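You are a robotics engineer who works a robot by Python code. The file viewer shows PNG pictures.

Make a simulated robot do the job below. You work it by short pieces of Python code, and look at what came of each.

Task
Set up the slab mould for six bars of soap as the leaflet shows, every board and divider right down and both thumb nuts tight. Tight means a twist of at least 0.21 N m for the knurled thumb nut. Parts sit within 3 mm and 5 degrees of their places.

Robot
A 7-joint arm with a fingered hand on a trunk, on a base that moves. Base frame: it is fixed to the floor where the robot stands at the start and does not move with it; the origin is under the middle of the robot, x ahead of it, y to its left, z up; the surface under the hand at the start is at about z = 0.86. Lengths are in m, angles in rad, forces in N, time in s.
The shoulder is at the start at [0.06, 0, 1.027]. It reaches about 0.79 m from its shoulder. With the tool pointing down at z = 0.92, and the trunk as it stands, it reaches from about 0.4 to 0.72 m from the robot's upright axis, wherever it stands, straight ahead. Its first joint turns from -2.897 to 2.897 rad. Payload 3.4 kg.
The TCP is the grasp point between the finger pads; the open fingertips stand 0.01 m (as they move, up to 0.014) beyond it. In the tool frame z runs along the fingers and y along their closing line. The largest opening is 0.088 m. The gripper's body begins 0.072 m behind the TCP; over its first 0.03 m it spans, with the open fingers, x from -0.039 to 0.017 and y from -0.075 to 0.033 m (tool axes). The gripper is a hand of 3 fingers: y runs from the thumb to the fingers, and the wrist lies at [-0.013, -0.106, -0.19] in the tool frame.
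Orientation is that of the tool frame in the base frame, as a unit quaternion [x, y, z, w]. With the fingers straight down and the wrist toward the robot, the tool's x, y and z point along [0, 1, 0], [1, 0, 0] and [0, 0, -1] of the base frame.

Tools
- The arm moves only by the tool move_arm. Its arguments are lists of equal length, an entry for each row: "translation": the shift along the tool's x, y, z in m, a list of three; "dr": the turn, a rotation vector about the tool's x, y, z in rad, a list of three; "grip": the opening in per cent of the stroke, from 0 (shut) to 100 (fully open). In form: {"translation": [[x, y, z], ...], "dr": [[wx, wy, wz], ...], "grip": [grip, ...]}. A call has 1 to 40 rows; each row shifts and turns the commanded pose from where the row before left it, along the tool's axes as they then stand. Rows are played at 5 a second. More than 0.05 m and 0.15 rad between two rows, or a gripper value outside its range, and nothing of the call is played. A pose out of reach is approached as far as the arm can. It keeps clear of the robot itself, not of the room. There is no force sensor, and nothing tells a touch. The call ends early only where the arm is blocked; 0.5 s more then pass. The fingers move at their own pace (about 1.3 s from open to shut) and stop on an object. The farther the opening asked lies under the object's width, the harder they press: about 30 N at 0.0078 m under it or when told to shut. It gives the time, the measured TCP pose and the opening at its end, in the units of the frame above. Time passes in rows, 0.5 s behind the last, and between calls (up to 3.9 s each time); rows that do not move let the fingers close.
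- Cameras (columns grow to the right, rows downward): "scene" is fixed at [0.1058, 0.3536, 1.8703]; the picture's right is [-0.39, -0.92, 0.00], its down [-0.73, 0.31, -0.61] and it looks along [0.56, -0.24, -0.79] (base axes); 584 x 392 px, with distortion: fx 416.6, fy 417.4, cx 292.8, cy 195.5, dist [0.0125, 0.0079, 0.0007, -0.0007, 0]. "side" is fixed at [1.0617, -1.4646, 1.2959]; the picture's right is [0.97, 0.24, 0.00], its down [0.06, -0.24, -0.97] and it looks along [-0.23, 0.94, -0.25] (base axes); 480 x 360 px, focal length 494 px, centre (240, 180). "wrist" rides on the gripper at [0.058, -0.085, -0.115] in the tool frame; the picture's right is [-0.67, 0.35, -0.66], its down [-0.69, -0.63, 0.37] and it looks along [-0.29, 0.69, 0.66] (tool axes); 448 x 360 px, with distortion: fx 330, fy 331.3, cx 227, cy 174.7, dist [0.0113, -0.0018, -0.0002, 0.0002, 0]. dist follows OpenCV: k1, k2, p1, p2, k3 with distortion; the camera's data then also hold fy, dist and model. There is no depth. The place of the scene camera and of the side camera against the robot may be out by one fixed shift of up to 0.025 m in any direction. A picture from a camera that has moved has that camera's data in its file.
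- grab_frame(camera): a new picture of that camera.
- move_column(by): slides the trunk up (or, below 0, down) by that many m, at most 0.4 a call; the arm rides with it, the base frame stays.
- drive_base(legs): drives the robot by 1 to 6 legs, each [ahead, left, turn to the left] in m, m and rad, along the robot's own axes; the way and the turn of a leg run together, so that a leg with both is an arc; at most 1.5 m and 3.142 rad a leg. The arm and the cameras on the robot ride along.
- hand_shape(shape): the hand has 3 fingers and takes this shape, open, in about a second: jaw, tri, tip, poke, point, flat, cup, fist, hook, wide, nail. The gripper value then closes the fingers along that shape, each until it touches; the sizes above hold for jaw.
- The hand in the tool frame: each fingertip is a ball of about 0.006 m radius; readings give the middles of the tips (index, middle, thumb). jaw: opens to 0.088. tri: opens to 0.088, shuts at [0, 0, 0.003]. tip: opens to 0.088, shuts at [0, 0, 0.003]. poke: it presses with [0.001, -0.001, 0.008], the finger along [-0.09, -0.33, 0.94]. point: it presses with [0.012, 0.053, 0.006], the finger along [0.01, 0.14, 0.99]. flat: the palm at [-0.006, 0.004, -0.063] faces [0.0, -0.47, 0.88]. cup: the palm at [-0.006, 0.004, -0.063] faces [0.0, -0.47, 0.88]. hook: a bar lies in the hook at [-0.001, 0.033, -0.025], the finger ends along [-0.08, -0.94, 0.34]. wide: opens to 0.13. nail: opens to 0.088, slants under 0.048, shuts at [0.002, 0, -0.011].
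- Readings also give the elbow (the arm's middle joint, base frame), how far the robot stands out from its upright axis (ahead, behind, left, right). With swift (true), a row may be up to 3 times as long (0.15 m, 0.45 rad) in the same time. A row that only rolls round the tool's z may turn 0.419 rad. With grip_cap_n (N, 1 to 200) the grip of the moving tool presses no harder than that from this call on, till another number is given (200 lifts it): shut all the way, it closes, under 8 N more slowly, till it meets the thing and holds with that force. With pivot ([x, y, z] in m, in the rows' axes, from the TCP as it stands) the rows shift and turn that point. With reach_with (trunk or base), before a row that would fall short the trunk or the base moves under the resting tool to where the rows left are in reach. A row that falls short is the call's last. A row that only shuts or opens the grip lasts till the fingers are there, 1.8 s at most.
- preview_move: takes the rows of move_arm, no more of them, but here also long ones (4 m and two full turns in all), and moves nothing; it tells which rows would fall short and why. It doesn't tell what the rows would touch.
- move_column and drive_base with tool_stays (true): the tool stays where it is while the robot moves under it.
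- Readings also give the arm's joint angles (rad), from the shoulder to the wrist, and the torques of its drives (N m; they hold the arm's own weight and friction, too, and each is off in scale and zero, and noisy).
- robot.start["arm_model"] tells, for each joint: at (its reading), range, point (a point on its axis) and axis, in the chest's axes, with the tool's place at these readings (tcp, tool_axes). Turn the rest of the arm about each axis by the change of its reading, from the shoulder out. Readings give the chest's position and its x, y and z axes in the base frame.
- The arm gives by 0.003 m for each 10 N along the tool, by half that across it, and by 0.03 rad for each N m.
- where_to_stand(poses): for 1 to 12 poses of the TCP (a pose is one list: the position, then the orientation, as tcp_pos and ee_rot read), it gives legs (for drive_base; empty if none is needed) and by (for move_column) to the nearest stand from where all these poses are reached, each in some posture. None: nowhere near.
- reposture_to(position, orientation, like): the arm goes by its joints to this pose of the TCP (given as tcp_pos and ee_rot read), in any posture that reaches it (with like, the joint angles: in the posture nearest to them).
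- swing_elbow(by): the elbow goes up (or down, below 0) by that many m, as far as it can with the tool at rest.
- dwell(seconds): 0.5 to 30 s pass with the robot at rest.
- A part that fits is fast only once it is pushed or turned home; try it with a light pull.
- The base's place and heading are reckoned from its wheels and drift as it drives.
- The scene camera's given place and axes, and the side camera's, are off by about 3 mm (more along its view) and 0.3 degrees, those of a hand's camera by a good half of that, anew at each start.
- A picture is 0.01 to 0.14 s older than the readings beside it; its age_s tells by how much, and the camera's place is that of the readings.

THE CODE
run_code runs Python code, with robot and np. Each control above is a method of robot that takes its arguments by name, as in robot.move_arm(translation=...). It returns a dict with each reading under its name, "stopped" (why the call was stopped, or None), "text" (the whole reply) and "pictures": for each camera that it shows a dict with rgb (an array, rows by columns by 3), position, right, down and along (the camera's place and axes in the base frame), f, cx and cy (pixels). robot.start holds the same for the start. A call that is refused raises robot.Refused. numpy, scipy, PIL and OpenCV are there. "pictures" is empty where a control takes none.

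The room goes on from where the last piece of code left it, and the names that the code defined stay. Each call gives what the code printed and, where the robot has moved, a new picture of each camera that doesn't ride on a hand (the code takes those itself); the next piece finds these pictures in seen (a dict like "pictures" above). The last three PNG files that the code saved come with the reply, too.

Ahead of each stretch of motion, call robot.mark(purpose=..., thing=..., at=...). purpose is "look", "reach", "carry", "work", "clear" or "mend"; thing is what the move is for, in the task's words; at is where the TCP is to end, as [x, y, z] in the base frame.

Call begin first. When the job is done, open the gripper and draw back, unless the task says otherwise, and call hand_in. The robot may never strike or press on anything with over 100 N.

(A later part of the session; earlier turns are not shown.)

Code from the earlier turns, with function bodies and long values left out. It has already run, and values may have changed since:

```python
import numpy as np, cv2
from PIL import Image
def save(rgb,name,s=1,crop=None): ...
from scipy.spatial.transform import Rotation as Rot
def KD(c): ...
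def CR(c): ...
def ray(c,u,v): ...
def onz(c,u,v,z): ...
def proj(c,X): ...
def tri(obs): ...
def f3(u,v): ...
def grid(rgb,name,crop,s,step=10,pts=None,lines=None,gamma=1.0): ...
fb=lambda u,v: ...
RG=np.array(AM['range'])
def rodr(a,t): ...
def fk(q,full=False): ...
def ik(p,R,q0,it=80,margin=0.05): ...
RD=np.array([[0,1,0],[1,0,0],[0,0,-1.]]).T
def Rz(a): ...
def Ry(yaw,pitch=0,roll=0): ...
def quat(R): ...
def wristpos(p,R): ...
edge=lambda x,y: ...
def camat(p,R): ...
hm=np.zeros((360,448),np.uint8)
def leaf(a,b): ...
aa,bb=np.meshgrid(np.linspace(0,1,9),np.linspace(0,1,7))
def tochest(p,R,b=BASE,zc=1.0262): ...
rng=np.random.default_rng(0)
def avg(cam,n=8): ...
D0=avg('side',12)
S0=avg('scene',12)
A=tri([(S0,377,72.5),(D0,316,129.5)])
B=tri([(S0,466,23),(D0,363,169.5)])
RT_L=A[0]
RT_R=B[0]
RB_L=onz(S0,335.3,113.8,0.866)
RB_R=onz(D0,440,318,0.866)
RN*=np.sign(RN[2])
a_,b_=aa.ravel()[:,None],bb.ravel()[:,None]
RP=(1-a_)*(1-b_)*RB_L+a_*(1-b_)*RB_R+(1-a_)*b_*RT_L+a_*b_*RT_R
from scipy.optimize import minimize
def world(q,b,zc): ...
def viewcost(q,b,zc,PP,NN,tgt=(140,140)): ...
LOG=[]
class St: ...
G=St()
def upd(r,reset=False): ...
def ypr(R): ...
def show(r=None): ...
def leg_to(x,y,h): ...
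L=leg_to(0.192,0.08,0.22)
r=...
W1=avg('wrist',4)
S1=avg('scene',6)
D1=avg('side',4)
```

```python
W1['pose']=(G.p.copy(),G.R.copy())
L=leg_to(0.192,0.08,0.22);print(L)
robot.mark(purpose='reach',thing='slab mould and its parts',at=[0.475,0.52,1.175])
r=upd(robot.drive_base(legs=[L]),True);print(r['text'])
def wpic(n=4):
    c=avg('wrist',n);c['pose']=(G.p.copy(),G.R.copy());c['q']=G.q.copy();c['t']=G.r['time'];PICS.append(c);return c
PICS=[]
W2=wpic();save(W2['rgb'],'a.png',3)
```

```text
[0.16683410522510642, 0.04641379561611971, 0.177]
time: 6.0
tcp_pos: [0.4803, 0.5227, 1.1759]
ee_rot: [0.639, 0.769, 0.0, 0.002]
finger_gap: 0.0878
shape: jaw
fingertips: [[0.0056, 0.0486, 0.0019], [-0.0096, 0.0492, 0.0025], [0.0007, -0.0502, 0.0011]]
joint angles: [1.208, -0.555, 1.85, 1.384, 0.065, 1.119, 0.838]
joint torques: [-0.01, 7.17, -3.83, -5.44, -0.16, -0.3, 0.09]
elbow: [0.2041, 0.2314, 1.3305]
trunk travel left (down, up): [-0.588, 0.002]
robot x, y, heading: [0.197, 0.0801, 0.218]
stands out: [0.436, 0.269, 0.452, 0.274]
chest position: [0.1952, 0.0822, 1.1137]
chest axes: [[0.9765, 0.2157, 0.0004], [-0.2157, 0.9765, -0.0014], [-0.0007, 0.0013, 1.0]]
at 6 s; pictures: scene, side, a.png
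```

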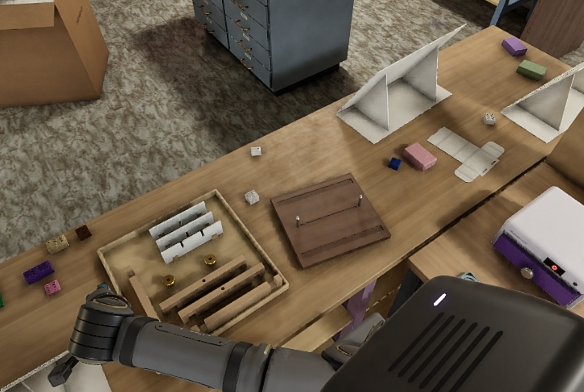

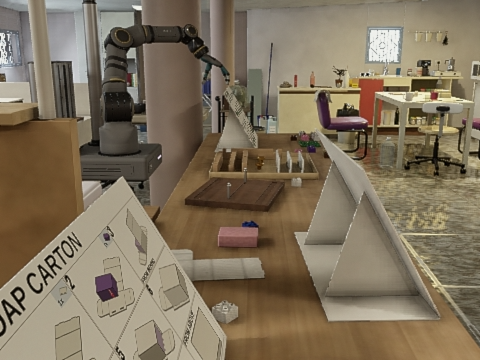

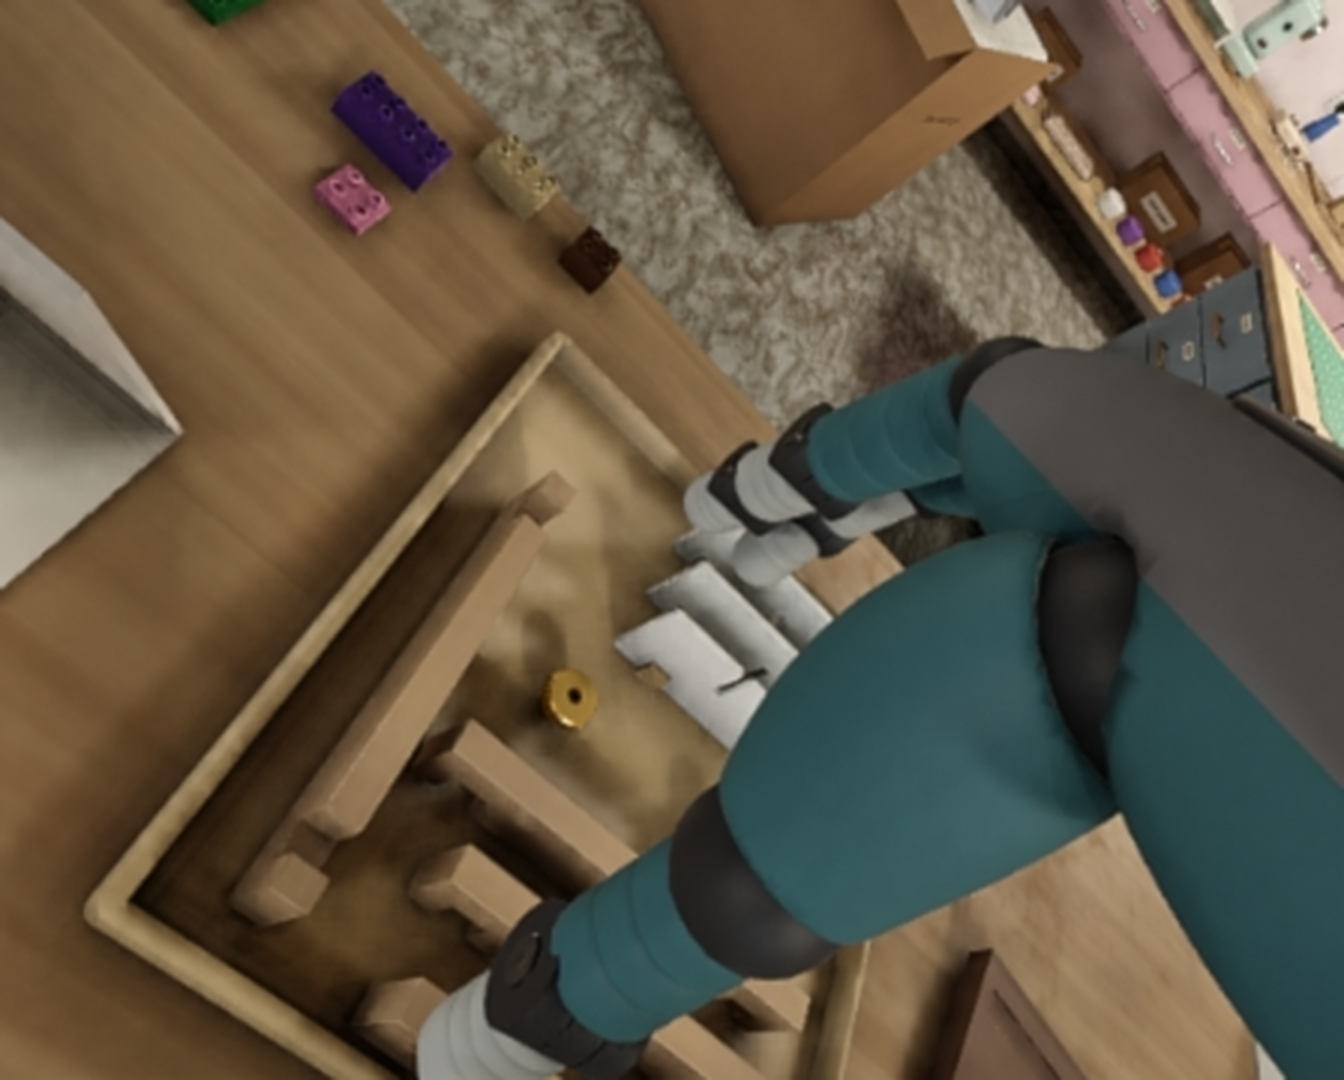

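```python
def chest():
    C=np.array(G.r['chest axes']).T;u,_,v=np.linalg.svd(C);return np.array(G.r['chest position']),u@v
def fkw(q,full=False,dz=0):
    c,C=chest();c=c+[0,0,dz];o=fk(q,full)
    if full: return C@o[0]+c,C@o[1],o[2]@C.T+c,o[3]@C.T
    return C@o[0]+c,C@o[1]
def ikw(p,R,q0=None,dz=0,**k):
    c,C=chest();c=c+[0,0,dz];return ik(C.T@(np.array(p)-c),C.T@R,G.q if q0 is None else q0,**k)
print(fkw(G.q)[0],G.p)
def vc(q,tgt):
    p,R=fkw(q);c=camat(p,R);d=RP-c['position'];r=np.linalg.norm(d,axis=1);cs=-(d@RN)/r
    Y=d.mean(0)@CR(c).T;Y/=np.linalg.norm(Y);t=np.array([(tgt[0]-227)/330,(tgt[1]-175)/331,1]);t/=np.linalg.norm(t)
    return -np.mean(cs/r**0.7)+3*np.sum((Y-t)**2),cs.mean(),r.mean()
def rows_between(p0,R0,p1,R1,n=1):
    tr=[];dr=[];rv=Rot.from_matrix(R0.T@R1).as_rotvec()/n;R=R0.copy()
    for i in range(n):
        tr.append((R.T@(p1-p0)/n).tolist());dr.append(rv.tolist());R=R@Rot.from_rotvec(rv).as_matrix()
    return tr,dr
cands=[]
for tgt in [(130,130),(90,175),(227,70),(110,110),(80,200)]:
  for q4 in (0.33,0.45):
    bnd=[(l+.08,h-.08) for l,h in RG];bnd[3]=(q4,2.5);bnd[2]=(-0.01,0.01)
    s=minimize(lambda q:vc(q,tgt)[0],[0.2,1.1,0,0.4,-0.9,1.25,2.0],bounds=bnd,method='L-BFGS-B')
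    p,R=fkw(s.x);c=camat(p,R)
    tr,dr=rows_between(G.pc,G.Rc,p,R,1)
    pv=robot.preview_move(translation=tr,dr=dr,grip=[100])
    print(tgt,np.round(vc(s.x,tgt),3),s.x,p,ypr(R).round(),proj(c,[RT_L,RT_R,RB_R,RB_L]).round().tolist());print('   ',pv['text'])
    cands.append((s.x,p,R))
```

```text
[0.4805 0.5213 1.1749] [0.4803 0.5227 1.1759]
(130, 130) [-0.236  0.162  0.631] [ 0.2557  1.0338  0.01    0.3353 -0.9088  1.2924  2.0404] [ 0.8974 -0.0734  1.1924] [-104.   -6.   42.] [[180.0, 129.0], [170.0, 26.0], [117.0, 132.0], [82.0, 283.0]]
    every row is in reach
fingertips at the last pose, as now bent (base frame): [[0.891, -0.124, 1.198], [0.881, -0.124, 1.188], [0.91, -0.028, 1.186]]
(130, 130) [-0.231  0.16   0.635] [ 0.2356  0.9843 -0.0022  0.45   -0.9312  1.2564  2.1693] [ 0.9    -0.0656  1.1887] [-106.   -4.   45.] [[182.0, 124.0], [165.0, 25.0], [119.0, 134.0], [95.0, 283.0]]
    every row is in reach
fingertips at the last pose, as now bent (base frame): [[0.891, -0.116, 1.193], [0.882, -0.115, 1.183], [0.914, -0.02, 1.184]]
(90, 175) [-0.231  0.159  0.632] [ 0.2337  1.0489 -0.0082  0.33   -1.0726  1.3528  2.0047] [ 0.8833 -0.088   1.2068] [-107.  -17.   41.] [[145.0, 175.0], [142.0, 79.0], [78.0, 179.0], [20.0, 344.0]]
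    every row is in reach
fingertips at the last pose, as now bent (base frame): [[0.875, -0.136, 1.221], [0.864, -0.137, 1.212], [0.898, -0.045, 1.191]]
(90, 175) [-0.225  0.156  0.636] [ 0.2276  0.98   -0.0098  0.45   -1.0837  1.3302  2.0538] [ 0.8807 -0.0851  1.2082] [-107.  -17.   41.] [[144.0, 175.0], [142.0, 80.0], [79.0, 179.0], [20.0, 342.0]]
    every row is in reach
fingertips at the last pose, as now bent (base frame): [[0.872, -0.133, 1.223], [0.862, -0.134, 1.213], [0.895, -0.042, 1.192]]
(227, 70) [-0.261  0.179  0.634] [ 0.2613  1.0692 -0.01    0.33   -0.6828  1.014   2.2039] [ 0.9537 -0.033   1.1816] [-96.  11.  56.] [[280.0, 55.0], [247.0, -57.0], [213.0, 75.0], [212.0, 216.0]]
    every row is in reach
fingertips at the last pose, as now bent (base frame): [[0.953, -0.084, 1.174], [0.946, -0.082, 1.162], [0.96, 0.014, 1.19]]
(227, 70) [-0.255  0.176  0.638] [ 0.2565  1.0002 -0.0067  0.45   -0.7106  0.9755  2.2474] [ 0.9511 -0.0299  1.1831] [-96.  11.  56.] [[279.0, 55.0], [247.0, -56.0], [214.0, 75.0], [212.0, 215.0]]
    every row is in reach
fingertips at the last pose, as now bent (base frame): [[0.951, -0.081, 1.176], [0.944, -0.079, 1.164], [0.957, 0.017, 1.191]]
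(110, 110) [-0.228  0.157  0.632] [ 0.231   1.0473 -0.01    0.33   -0.868   1.3483  2.151 ] [ 0.8931 -0.0615  1.1805] [-109.   -1.   43.] [[164.0, 103.0], [143.0, -2.0], [100.0, 115.0], [81.0, 266.0]]
    every row is in reach
fingertips at the last pose, as now bent (base frame): [[0.882, -0.112, 1.182], [0.873, -0.11, 1.172], [0.91, -0.017, 1.178]]
(110, 110) [-0.223  0.154  0.636] [ 0.2261  0.9783 -0.0064  0.45   -0.883   1.3172  2.195 ] [ 0.8905 -0.0586  1.1819] [-109.   -1.   43.] [[162.0, 103.0], [143.0, -1.0], [101.0, 115.0], [81.0, 265.0]]
    every row is in reach
fingertips at the last pose, as now bent (base frame): [[0.88, -0.109, 1.184], [0.87, -0.107, 1.173], [0.907, -0.014, 1.179]]
(80, 200) [-0.232  0.16   0.631] [ 0.2372  1.05    0.0026  0.33   -1.1605  1.3439  1.9525] [ 0.8815 -0.0965  1.2188] [-106.  -22.   40.] [[136.0, 203.0], [139.0, 108.0], [67.0, 203.0], [-11.0, 378.0]]
    every row is in reach
fingertips at the last pose, as now bent (base frame): [[0.874, -0.143, 1.238], [0.863, -0.145, 1.229], [0.894, -0.055, 1.198]]
(80, 200) [-0.227  0.157  0.635] [ 0.2302  0.981  -0.0053  0.45   -1.1664  1.3246  2.0031] [ 0.8789 -0.0935  1.2202] [-105.  -22.   40.] [[135.0, 202.0], [139.0, 108.0], [68.0, 203.0], [-11.0, 377.0]]
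    every row is in reach
fingertips at the last pose, as now bent (base frame): [[0.872, -0.14, 1.239], [0.861, -0.142, 1.231], [0.892, -0.052, 1.199]]
at 6 s; pictures: scene, side
```

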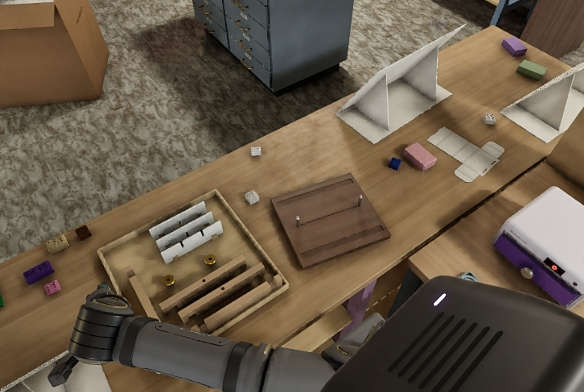

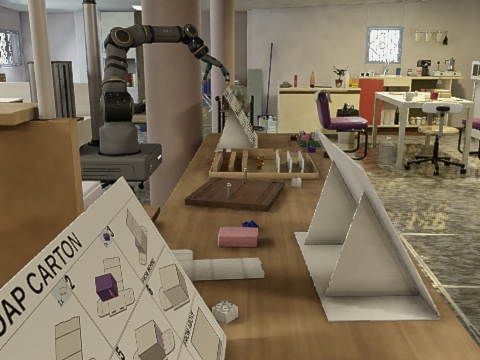

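```python
from scipy.ndimage import distance_transform_edt,map_coordinates
free=np.zeros((560,648),bool);free[100:460,100:548]=hm==0
SDF=distance_transform_edt(free)-distance_transform_edt(~free)
def vc2(q):
    p,R=fkw(q);c=camat(p,R);d=RP-c['position'];r=np.linalg.norm(d,axis=1);cs=-(d@RN)/r
    uv=proj(c,RP);s=map_coordinates(SDF,[uv[:,1]+100,uv[:,0]+100],order=1,mode='nearest')
    return -np.mean(cs/r**0.7)+1e-4*np.sum(np.maximum(0,12-s)**2),cs.mean(),r.mean()
bnd=[(l+.08,h-.08) for l,h in RG];bnd[3]=(0.38,2.5);bnd[2]=(-0.01,0.01)
s=minimize(lambda q:vc2(q)[0],cands[0][0],bounds=bnd,method='SLSQP');qL=s.x
pL,RL=fkw(qL);print(vc2(qL),qL,pL,ypr(RL),proj(camat(pL,RL),[RT_L,RT_R,RB_R,RB_L]).round().tolist())
for t in np.linspace(0,1,6): print(t,fkw(G.q+(qL-G.q)*t)[0])
tr,dr=rows_between(G.pc,G.Rc,pL,RL,20)
print(robot.preview_move(translation=tr,dr=dr,grip=[100]*20))
# the best elbow-up postures for the job's poses
for nm,p,y in [('A',[0.53,0.33,0.9],12),('Aup',[0.53,0.33,1.0],12),('B',[0.63,0.52,0.9],102),('D3',[0.845,0.385,0.9],12),('near',[0.61,-0.02,0.9],0),('far',[0.8,-0.02,0.9],0),('E1',[0.7,0.08,0.9],90),('E1',[0.7,0.08,0.9],-90),('E2',[0.7,-0.115,0.9],90),('E2',[0.7,-0.115,0.9],-90)]:
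    w=wristpos(p,Ry(y))-[0.254,0.094,1.114];az=np.arctan2(w[1],w[0])-0.218
    q,e=ikw(p,Ry(y),[-az,0.9,0,1.5,0.7*np.sin(np.radians(y)),0.5,-np.radians(y)]);print(nm,y,np.linalg.norm(w).round(3),q,round(e,4))
```

```text
(np.float64(-0.25439219618376596), np.float64(0.1747096617642676), np.float64(0.6342475076682088)) [ 0.2524  1.0384 -0.0072  0.38   -0.937   1.1057  2.1586] [ 0.9302 -0.0666  1.1973] [-100.2581   -4.8998   50.8908] [[236.0, 142.0], [216.0, 46.0], [172.0, 152.0], [151.0, 296.0]]
0.0 [0.4805 0.5213 1.1749]
0.2 [0.5726 0.4378 1.3776]
0.4 [0.7006 0.2702 1.4523]
0.6000000000000001 [0.8217 0.1007 1.3935]
0.8 [ 0.8947 -0.0202  1.2788]
1.0 [ 0.9302 -0.0666  1.1973]
{'stopped': None, 'text': 'every row is in reach\nfingertips at the last pose, as now bent (base frame): [[0.926, -0.118, 1.203], [0.918, -0.118, 1.192], [0.94, -0.02, 1.192]]', 'every row is in reach': '', 'fingertips at the last pose, as now bent (base frame)': [[0.926, -0.118, 1.203], [0.918, -0.118, 1.192], [0.94, -0.02, 1.192]], 'pictures': {}}
A 12 0.268 [-1.66    0.5158 -1.0397  2.4283  0.158  -0.0493  0.6414] 0.0
Aup 12 0.278 [-1.7093 -0.1434 -1.038   2.3904 -1.1197  0.5569  1.5586] 0.0
B 102 0.524 [-0.436   1.0184  0.0311  1.0974  0.7495  0.8634 -1.5689] 0.0
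D3 12 0.554 [-0.4042  1.2021 -0.3341  0.7979  0.1571  0.549   0.2787] 0.0
near 0 0.281 [ 1.5307  0.456   0.8666  2.3759 -0.0402 -0.0983 -0.5576] 0.0
far 0 0.459 [ 0.7245  0.7985  0.3035  1.5461 -0.0084  0.206  -0.3528] 0.0
E1 90 0.475 [ 0.6383  0.8406  0.2319  1.4503  0.5114  1.0976 -2.1114] 0.0
E1 -90 0.444 [-0.1922  0.7451 -0.2568  1.6301 -0.5503  1.0035  2.1301] 0.0
E2 90 0.557 [ 0.8978  1.2094  0.1962  0.7575  0.3463  1.5573 -2.2178] 0.0
E2 -90 0.446 [ 0.2782  0.7482 -0.223   1.6167 -0.7161  0.7756  1.8753] 0.0
at 6 s; pictures: scene, side
```

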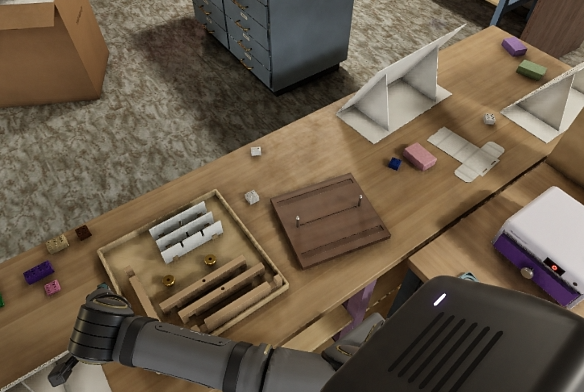

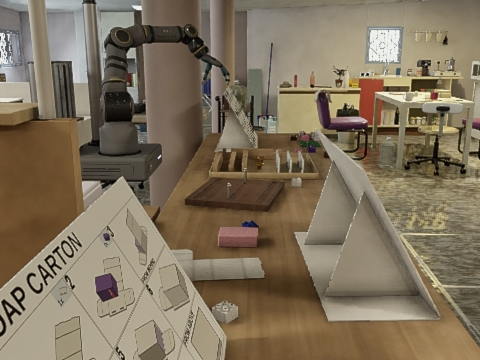

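```python
from scipy.spatial.transform import Slerp
from scipy.ndimage import gaussian_filter1d
def plan(wps,v=0.04,w=0.12,blend=0.02,ease=True):
    """wps: list of (p,R[,grip[,v]]); returns list of (p,R,grip) rows from the commanded pose"""
    Ps=[G.pc];Rs=[G.Rc];Gs=[G.grip];T=[0.]
    for wp in wps:
        p,R=np.array(wp[0],float),wp[1];g=wp[2] if len(wp)>2 and wp[2] is not None else Gs[-1];vv=wp[3] if len(wp)>3 else v
        T.append(T[-1]+max(np.linalg.norm(p-Ps[-1])/vv,Rot.from_matrix(Rs[-1].T@R).magnitude()/w,0.3));Ps.append(p);Rs.append(R);Gs.append(g)
    T=np.array(T);Ps=np.array(Ps);sl=Slerp(T,Rot.from_matrix(np.array(Rs)))
    ta=min(1.5,T[-1]/2) if ease else 0
    n=int(np.ceil(T[-1]+ta));tt=np.arange(1,n+1)*(T[-1]+ta)/n;tot=T[-1]+ta
    if ta>0: s=np.where(tt<ta,tt**2/(2*ta),np.where(tt>tot-ta,T[-1]-(tot-tt)**2/(2*ta),tt-ta/2))
    else: s=tt
    s=np.clip(s,0,T[-1]);out=[]
    pos=lambda x:np.array([np.interp(x,T,Ps[:,k]) for k in range(3)])
    for x in s:
        h=min(blend/v,x,T[-1]-x)
        p=np.mean([pos(x+h*k) for k in np.linspace(-1,1,9)],0)
        out.append((p,sl([x]).as_matrix()[0],float(np.interp(x,T,Gs))))
    return out
def torows(path):
    p,R=G.pc,G.Rc;tr=[];dr=[];gr=[]
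    for p1,R1,g in path:
        tr.append((R.T@(p1-p)).tolist());dr.append(Rot.from_matrix(R.T@R1).as_rotvec().tolist());gr.append(float(np.clip(g,0,100)));p,R=p1,R1
    return dict(translation=tr,dr=dr,grip=gr)
def play(path,quiet=False,**kw):
    for i in range(0,len(path),40):
        seg=path[i:i+40];r=upd(robot.move_arm(**torows(seg),**kw));G.pc,G.Rc,G.grip=seg[-1][0].copy(),seg[-1][1].copy(),seg[-1][2]
        extra=[l for l in r['text'].split('\n') if l.split(':')[0] not in ('time','tcp_pos','ee_rot','finger_gap','shape','fingertips','joint angles','joint torques','elbow','trunk travel left (down, up)','robot x, y, heading','stands out','chest position','chest axes')]
        if extra: print('!!',extra)
        if r['stopped'] or extra: break
    if not quiet: show()
    return r
def prev(path):
    t=robot.preview_move(**torows(path[:40]))['text'];print(len(path),'rows:',t);return t.startswith('every row')
path=plan([(pL,RL)],v=0.045,w=0.13)
if prev(path):
    robot.mark(purpose='look',thing='leaflet',at=pL.tolist())
    play(path);WL=wpic(16);save(WL['rgb'],'a.png',3)
```

```text
18 rows: every row is in reach
fingertips at the last pose, as now bent (base frame): [[0.927, -0.118, 1.203], [0.918, -0.118, 1.192], [0.94, -0.02, 1.192]]
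!! ["joints allow a turn about the tool's z of: [0.0, -2.618]"]
t 10.9 stop None tcp [ 0.9304 -0.0685  1.1964] err mm [ 0.1884 -1.934  -0.8829] ZYX [-100.225    -4.6935   50.7182] roterr deg [0.2336 0.1325 0.0187] gap 0.0878
  q [ 0.401  1.119  0.843  0.342 -1.724  1.232  2.175] tau [-0.41, -13.25, 0.18, -4.37, -0.56, -0.37, 0.06] chest [0.1973, 0.0809, 1.1134] elbow [0.4997, 0.0748, 1.2079]
at 11 s; pictures: scene, side, a.png
```

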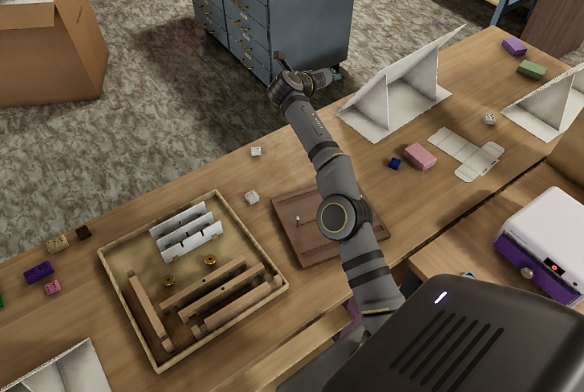

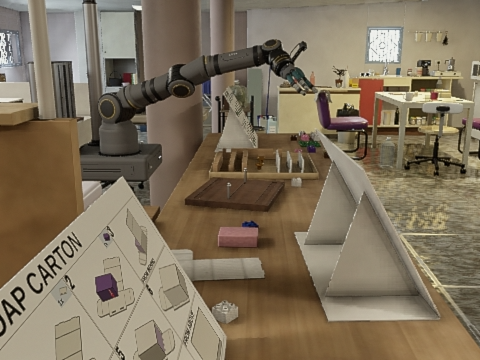

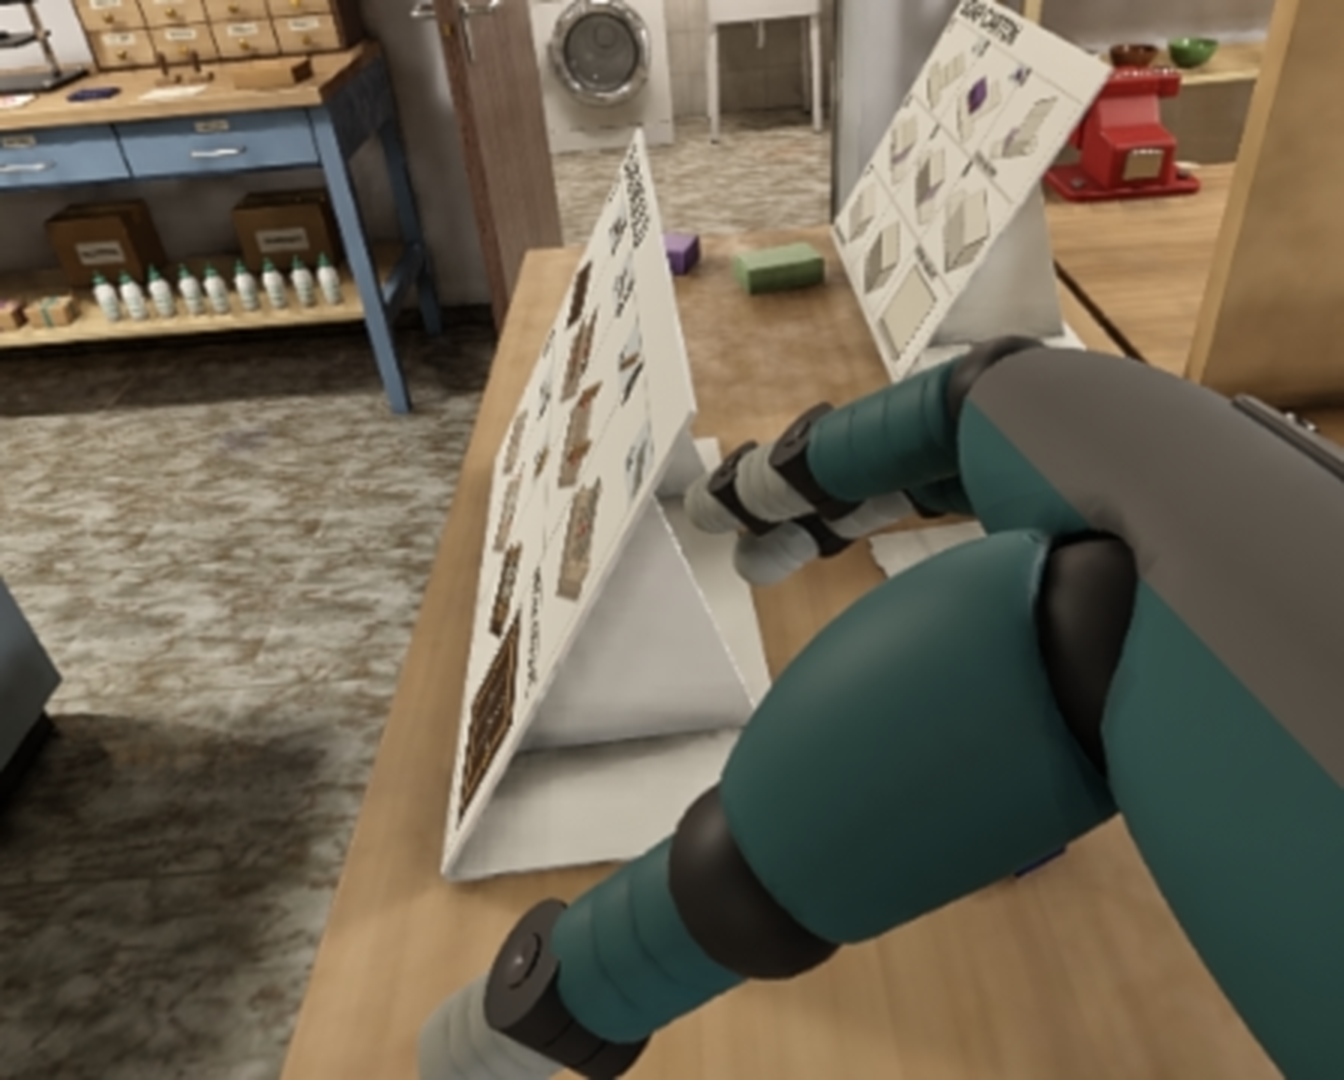

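```python
WL=wpic(40)
src=np.float32([f3(639,128),f3(695,412),f3(447,872),f3(497,455)])
grid(WL['rgb'],'c.png',(135,30,245,300),6,pts=src)
dst=np.float32([[0,0],[1470,0],[1470,1040],[0,1040]])+20
H=cv2.getPerspectiveTransform(src,dst)
im=WL['f32'];sh=im+1.2*(im-cv2.GaussianBlur(im,(0,0),0.9))
o=cv2.warpPerspective(sh,H,(1510,1080),flags=cv2.INTER_LANCZOS4);Image.fromarray(np.clip(o,0,255).astype(np.uint8)).save('a.png')
# de-skewed, less stretched view
dst2=np.float32([[0,0],[1470,0],[1470,1040],[0,1040]])*0.5+10
o=cv2.warpPerspective(sh,cv2.getPerspectiveTransform(src,dst2),(755,540),flags=cv2.INTER_LANCZOS4);Image.fromarray(np.clip(o,0,255).astype(np.uint8)).save('b.png')
```

```text
at 11 s; pictures: c.png, a.png, b.png
```

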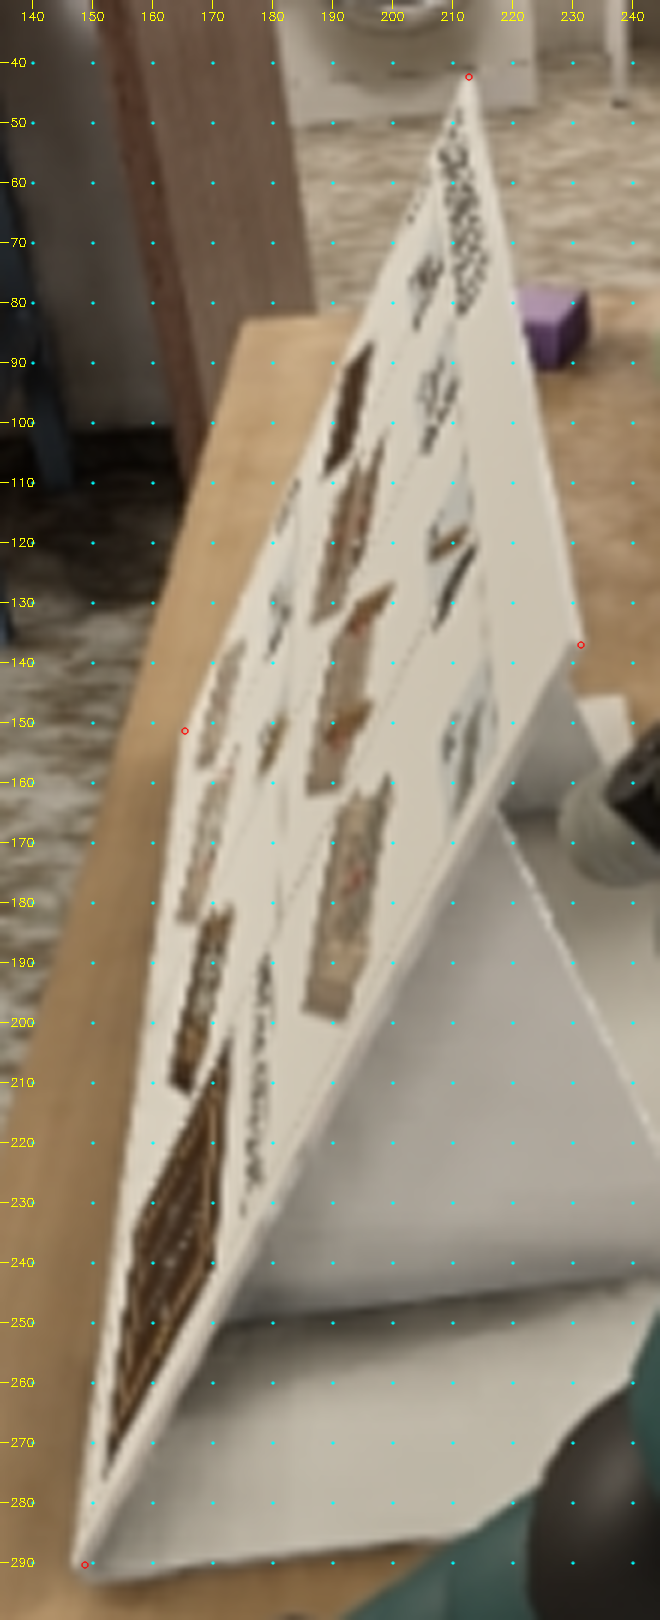

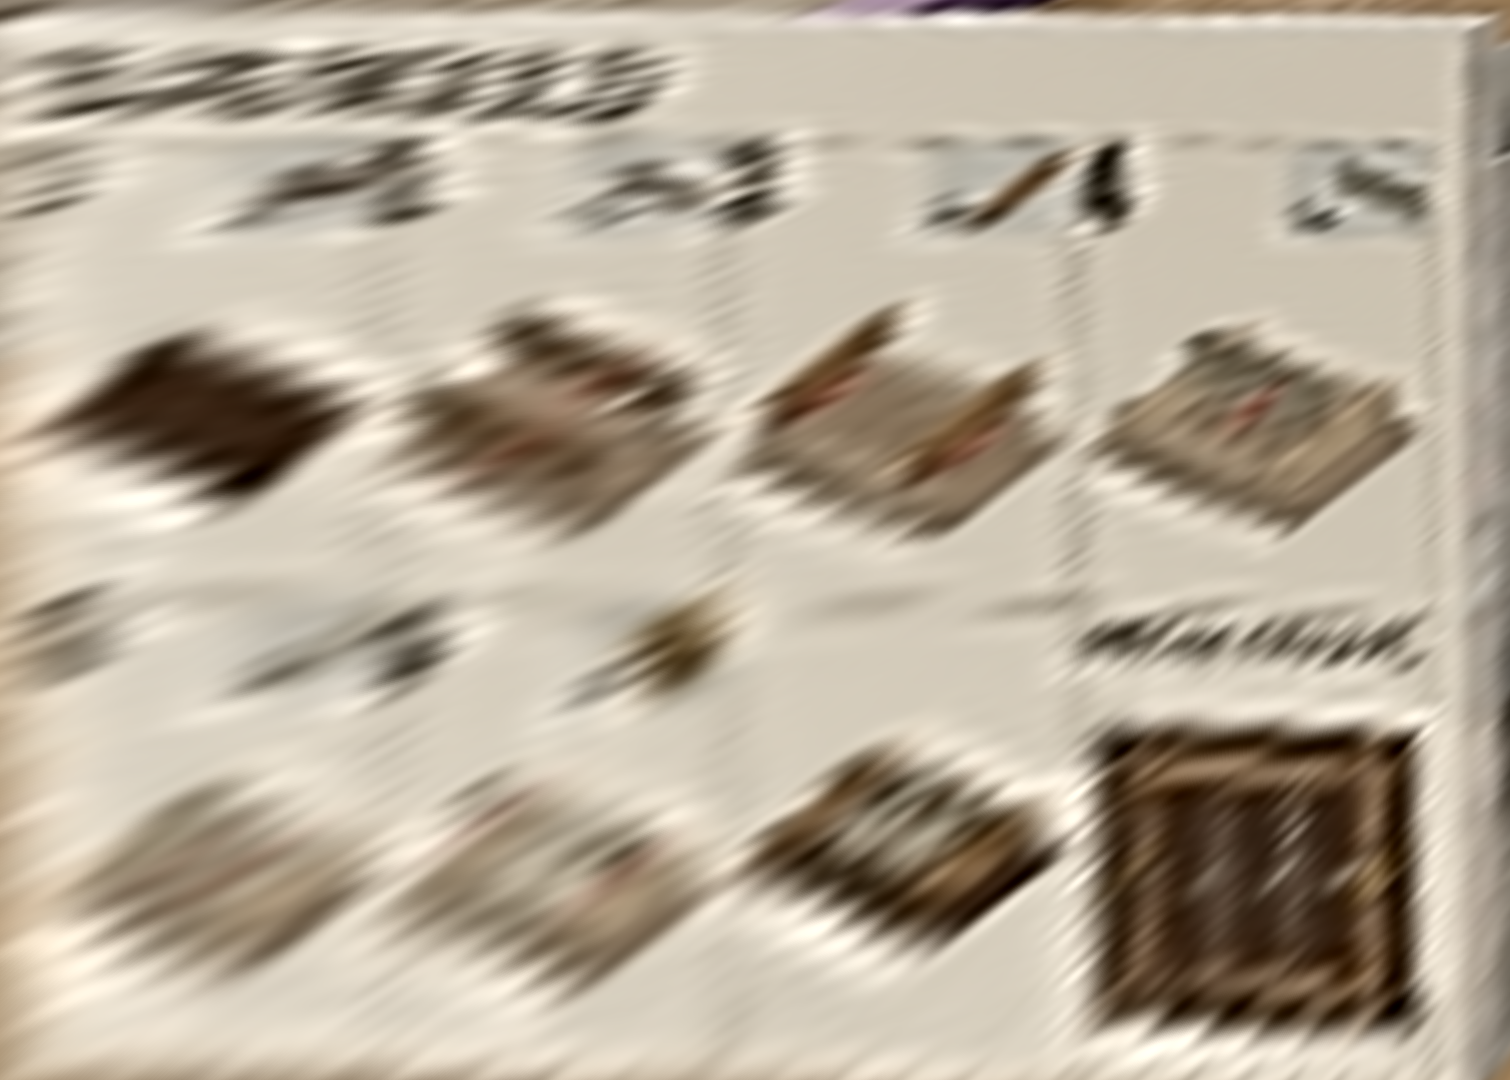

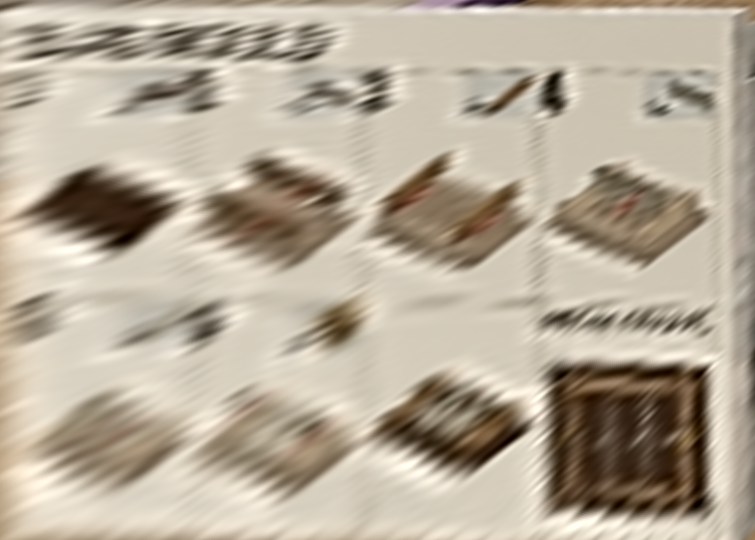

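```python
KEYS=('time','tcp_pos','ee_rot','finger_gap','shape','fingertips','joint angles','joint torques','elbow','trunk travel left (down, up)','robot x, y, heading','stands out','chest position','chest axes',"joints allow a turn about the tool's z of")
def play(path,quiet=False,**kw):
    for i in range(0,len(path),40):
        seg=path[i:i+40];r=upd(robot.move_arm(**torows(seg),**kw));G.pc,G.Rc,G.grip=seg[-1][0].copy(),seg[-1][1].copy(),seg[-1][2]
        extra=[l for l in r['text'].split('\n') if l.split(':')[0] not in KEYS]
        if extra: print('!!',extra)
        if r['stopped'] or extra: break
    if not quiet: show()
    return r
MC=np.array([[0.832,0.116,0.878],[0.829,-0.155,0.878],[0.578,-0.148,0.878],[0.584,0.119,0.878]])
for p,y in [([0.66,0.15,1.04],-75),([0.63,0.15,1.02],-80),([0.62,0.14,1.02],-70),([0.60,0.15,1.03],-75),([0.62,0.16,1.02],-90)]:
    print(p,y,proj(camat(p,Ry(y)),MC).round().tolist())
```

```text
[0.66, 0.15, 1.04] -75 [[-10.0, 89.0], [192.0, 45.0], [286.0, 193.0], [166.0, 334.0]]
[0.63, 0.15, 1.02] -80 [[-59.0, 41.0], [168.0, 1.0], [276.0, 155.0], [159.0, 297.0]]
[0.62, 0.14, 1.02] -70 [[-24.0, 31.0], [198.0, 27.0], [287.0, 185.0], [141.0, 307.0]]
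[0.6, 0.15, 1.03] -75 [[-57.0, 15.0], [171.0, 3.0], [269.0, 157.0], [131.0, 276.0]]
[0.62, 0.16, 1.02] -90 [[-123.0, 30.0], [121.0, -41.0], [253.0, 115.0], [157.0, 268.0]]
at 11 s; pictures: none, as the robot has not moved
```

```python
p1=np.array([0.675,0.135,1.04]);R1=Ry(-76)
print(proj(camat(p1,R1),MC).round().tolist())
path=plan([(p1,R1)],v=0.04,w=0.12)
if prev(path):
    robot.mark(purpose='reach',thing='side board',at=p1.tolist())
    play(path);W3=wpic(8);grid(W3['rgb'],'a.png',(0,0,448,360),4,step=20)
```

```text
[[-22.0, 111.0], [188.0, 53.0], [286.0, 203.0], [166.0, 360.0]]
11 rows: every row is in reach
fingertips at the last pose, as now bent (base frame): [[0.692, 0.086, 1.038], [0.679, 0.082, 1.037], [0.663, 0.181, 1.039]]
t 13.6 stop None tcp [0.676  0.1311 1.0417] err mm [ 1.  -3.9  1.7] ZYX [-75.75     0.0142  -0.1137] roterr deg [-0.014   0.1138  0.25  ] gap 0.0878
  q [ 0.791  0.658  1.204  1.735 -1.19   1.593  2.218] tau [-0.28, -6.93, 2.77, -4.44, -0.21, 0.32, 0.05] chest [0.195, 0.08, 1.1156] elbow [0.4141, 0.0287, 1.3139]
at 14 s; pictures: scene, side, a.png
```

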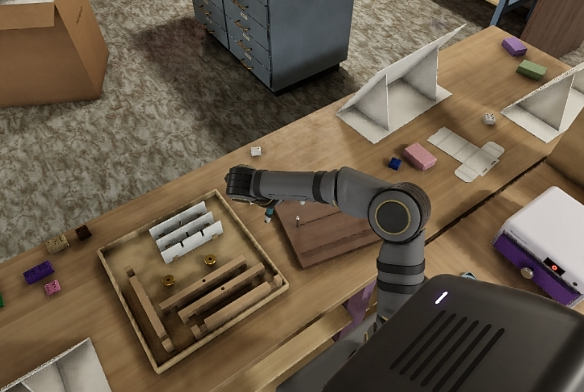

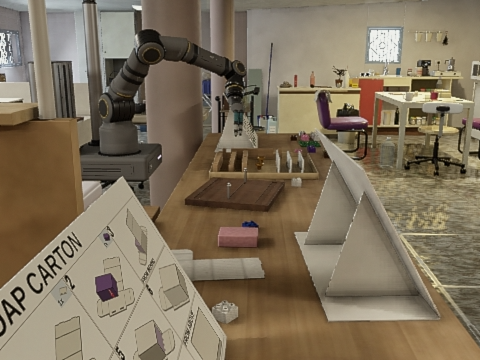

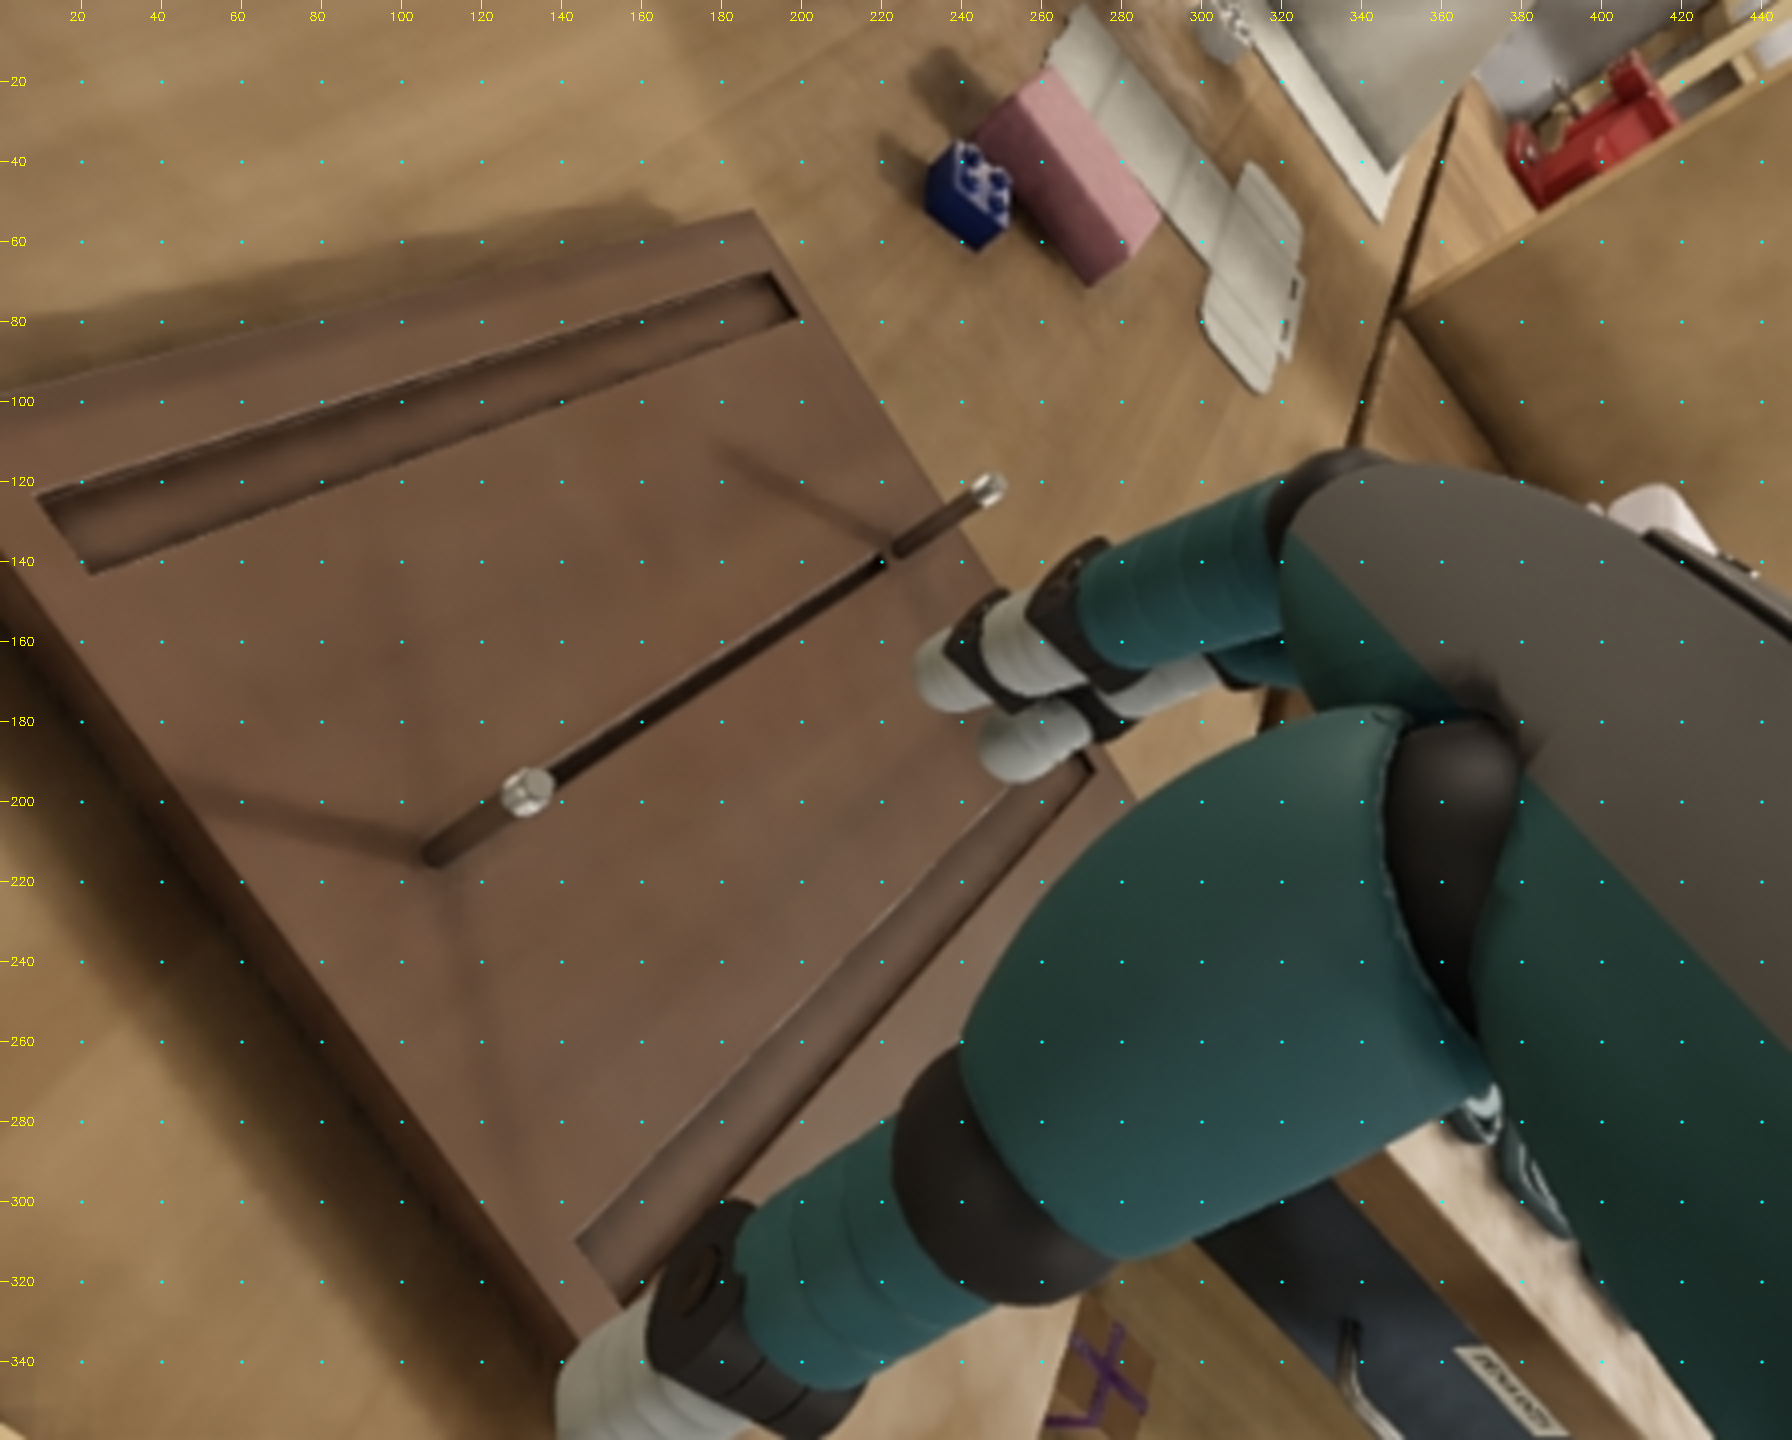

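```python
def tips_at(tr,dr=(0,0,0)):
    r=robot.preview_move(translation=[list(tr)],dr=[list(dr)],grip=[G.grip]);return r
for tr in ([0,0,0],[1,0,0],[0,3,0]): print(tips_at(tr)['text'])
print(G.pc+np.array(G.r['fingertips'])@G.Rc.T)
grid(W3['rgb'],'a.png',(0,90,160,230),9,gamma=0.7)
grid(W3['rgb'],'b.png',(160,40,300,210),8,gamma=0.7)
grid(W3['rgb'],'c.png',(90,250,210,360),10,gamma=0.7)
```

```text
every row is in reach
fingertips at the last pose, as now bent (base frame): [[0.692, 0.086, 1.038], [0.679, 0.082, 1.037], [0.663, 0.181, 1.039]]
would fall short: row 1 (row 1: the arm is stretched; short by 0.843 m and 0.0 rad; no clear posture reaches the last pose from here; with reach_with the robot looks for a place from which the rows are in reach)
fingertips at the last pose, as now bent (base frame): [[1.662, 0.329, 1.038], [1.649, 0.325, 1.037], [1.633, 0.424, 1.04]]
Traceback (most recent call last):
  File "code20", line 4, in <module>
    for tr in ([0,0,0],[1,0,0],[0,3,0]): print(tips_at(tr)['text'])
                                               ~~~~~~~^^^^
  File "code20", line 3, in tips_at
    r=robot.preview_move(translation=[list(tr)],dr=[list(dr)],grip=[G.grip]);return r
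Refused: 3 is not a number from -1.5 to 1.5
at 14 s; pictures: scene, side
```

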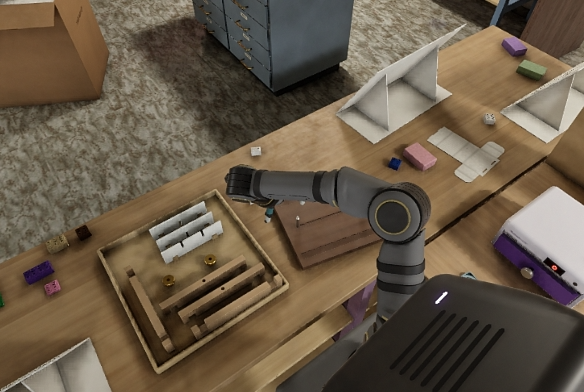

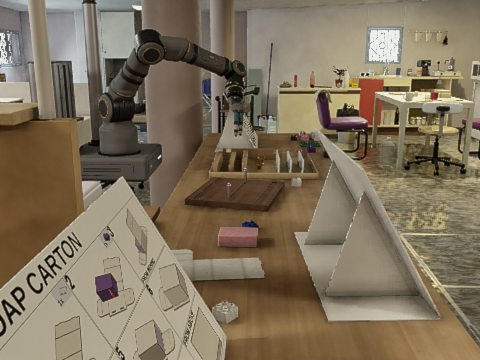

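```python
FK='fingertips at the last pose, as now bent (base frame)'
print(G.pc+np.array(G.r['fingertips'])@G.Rc.T); print(G.p+np.array(G.r['fingertips'])@G.R.T)
t0=np.array(tips_at([0,0,0])[FK]);print(t0)
for k in (0,2):
    e=np.zeros(3);e[k]=1.5;t=np.array(tips_at(e)[FK]);print((t-t0).mean(0)/1.5,G.Rc[:,k],G.R[:,k])
grid(W3['rgb'],'a.png',(0,90,160,230),9,gamma=0.7)
grid(W3['rgb'],'b.png',(160,40,300,210),8,gamma=0.7)
grid(W3['rgb'],'c.png',(90,250,210,360),10,gamma=0.7)
```

```text
[[0.6922 0.0892 1.0381]
 [0.6776 0.0849 1.0375]
 [0.6635 0.1839 1.0389]]
[[0.6934 0.0854 1.0398]
 [0.6788 0.0811 1.0392]
 [0.6643 0.1799 1.0406]]
[[0.692 0.086 1.038]
 [0.679 0.082 1.037]
 [0.663 0.181 1.039]]
[0.97   0.2431 0.0007] [ 0.9703  0.2419 -0.    ] [ 0.9692  0.2462 -0.002 ]
[ 0.0004  0.0024 -1.    ] [-0. -0. -1.] [-0.002  -0.0002 -1.    ]
at 14 s; pictures: scene, side, a.png, b.png, c.png
```

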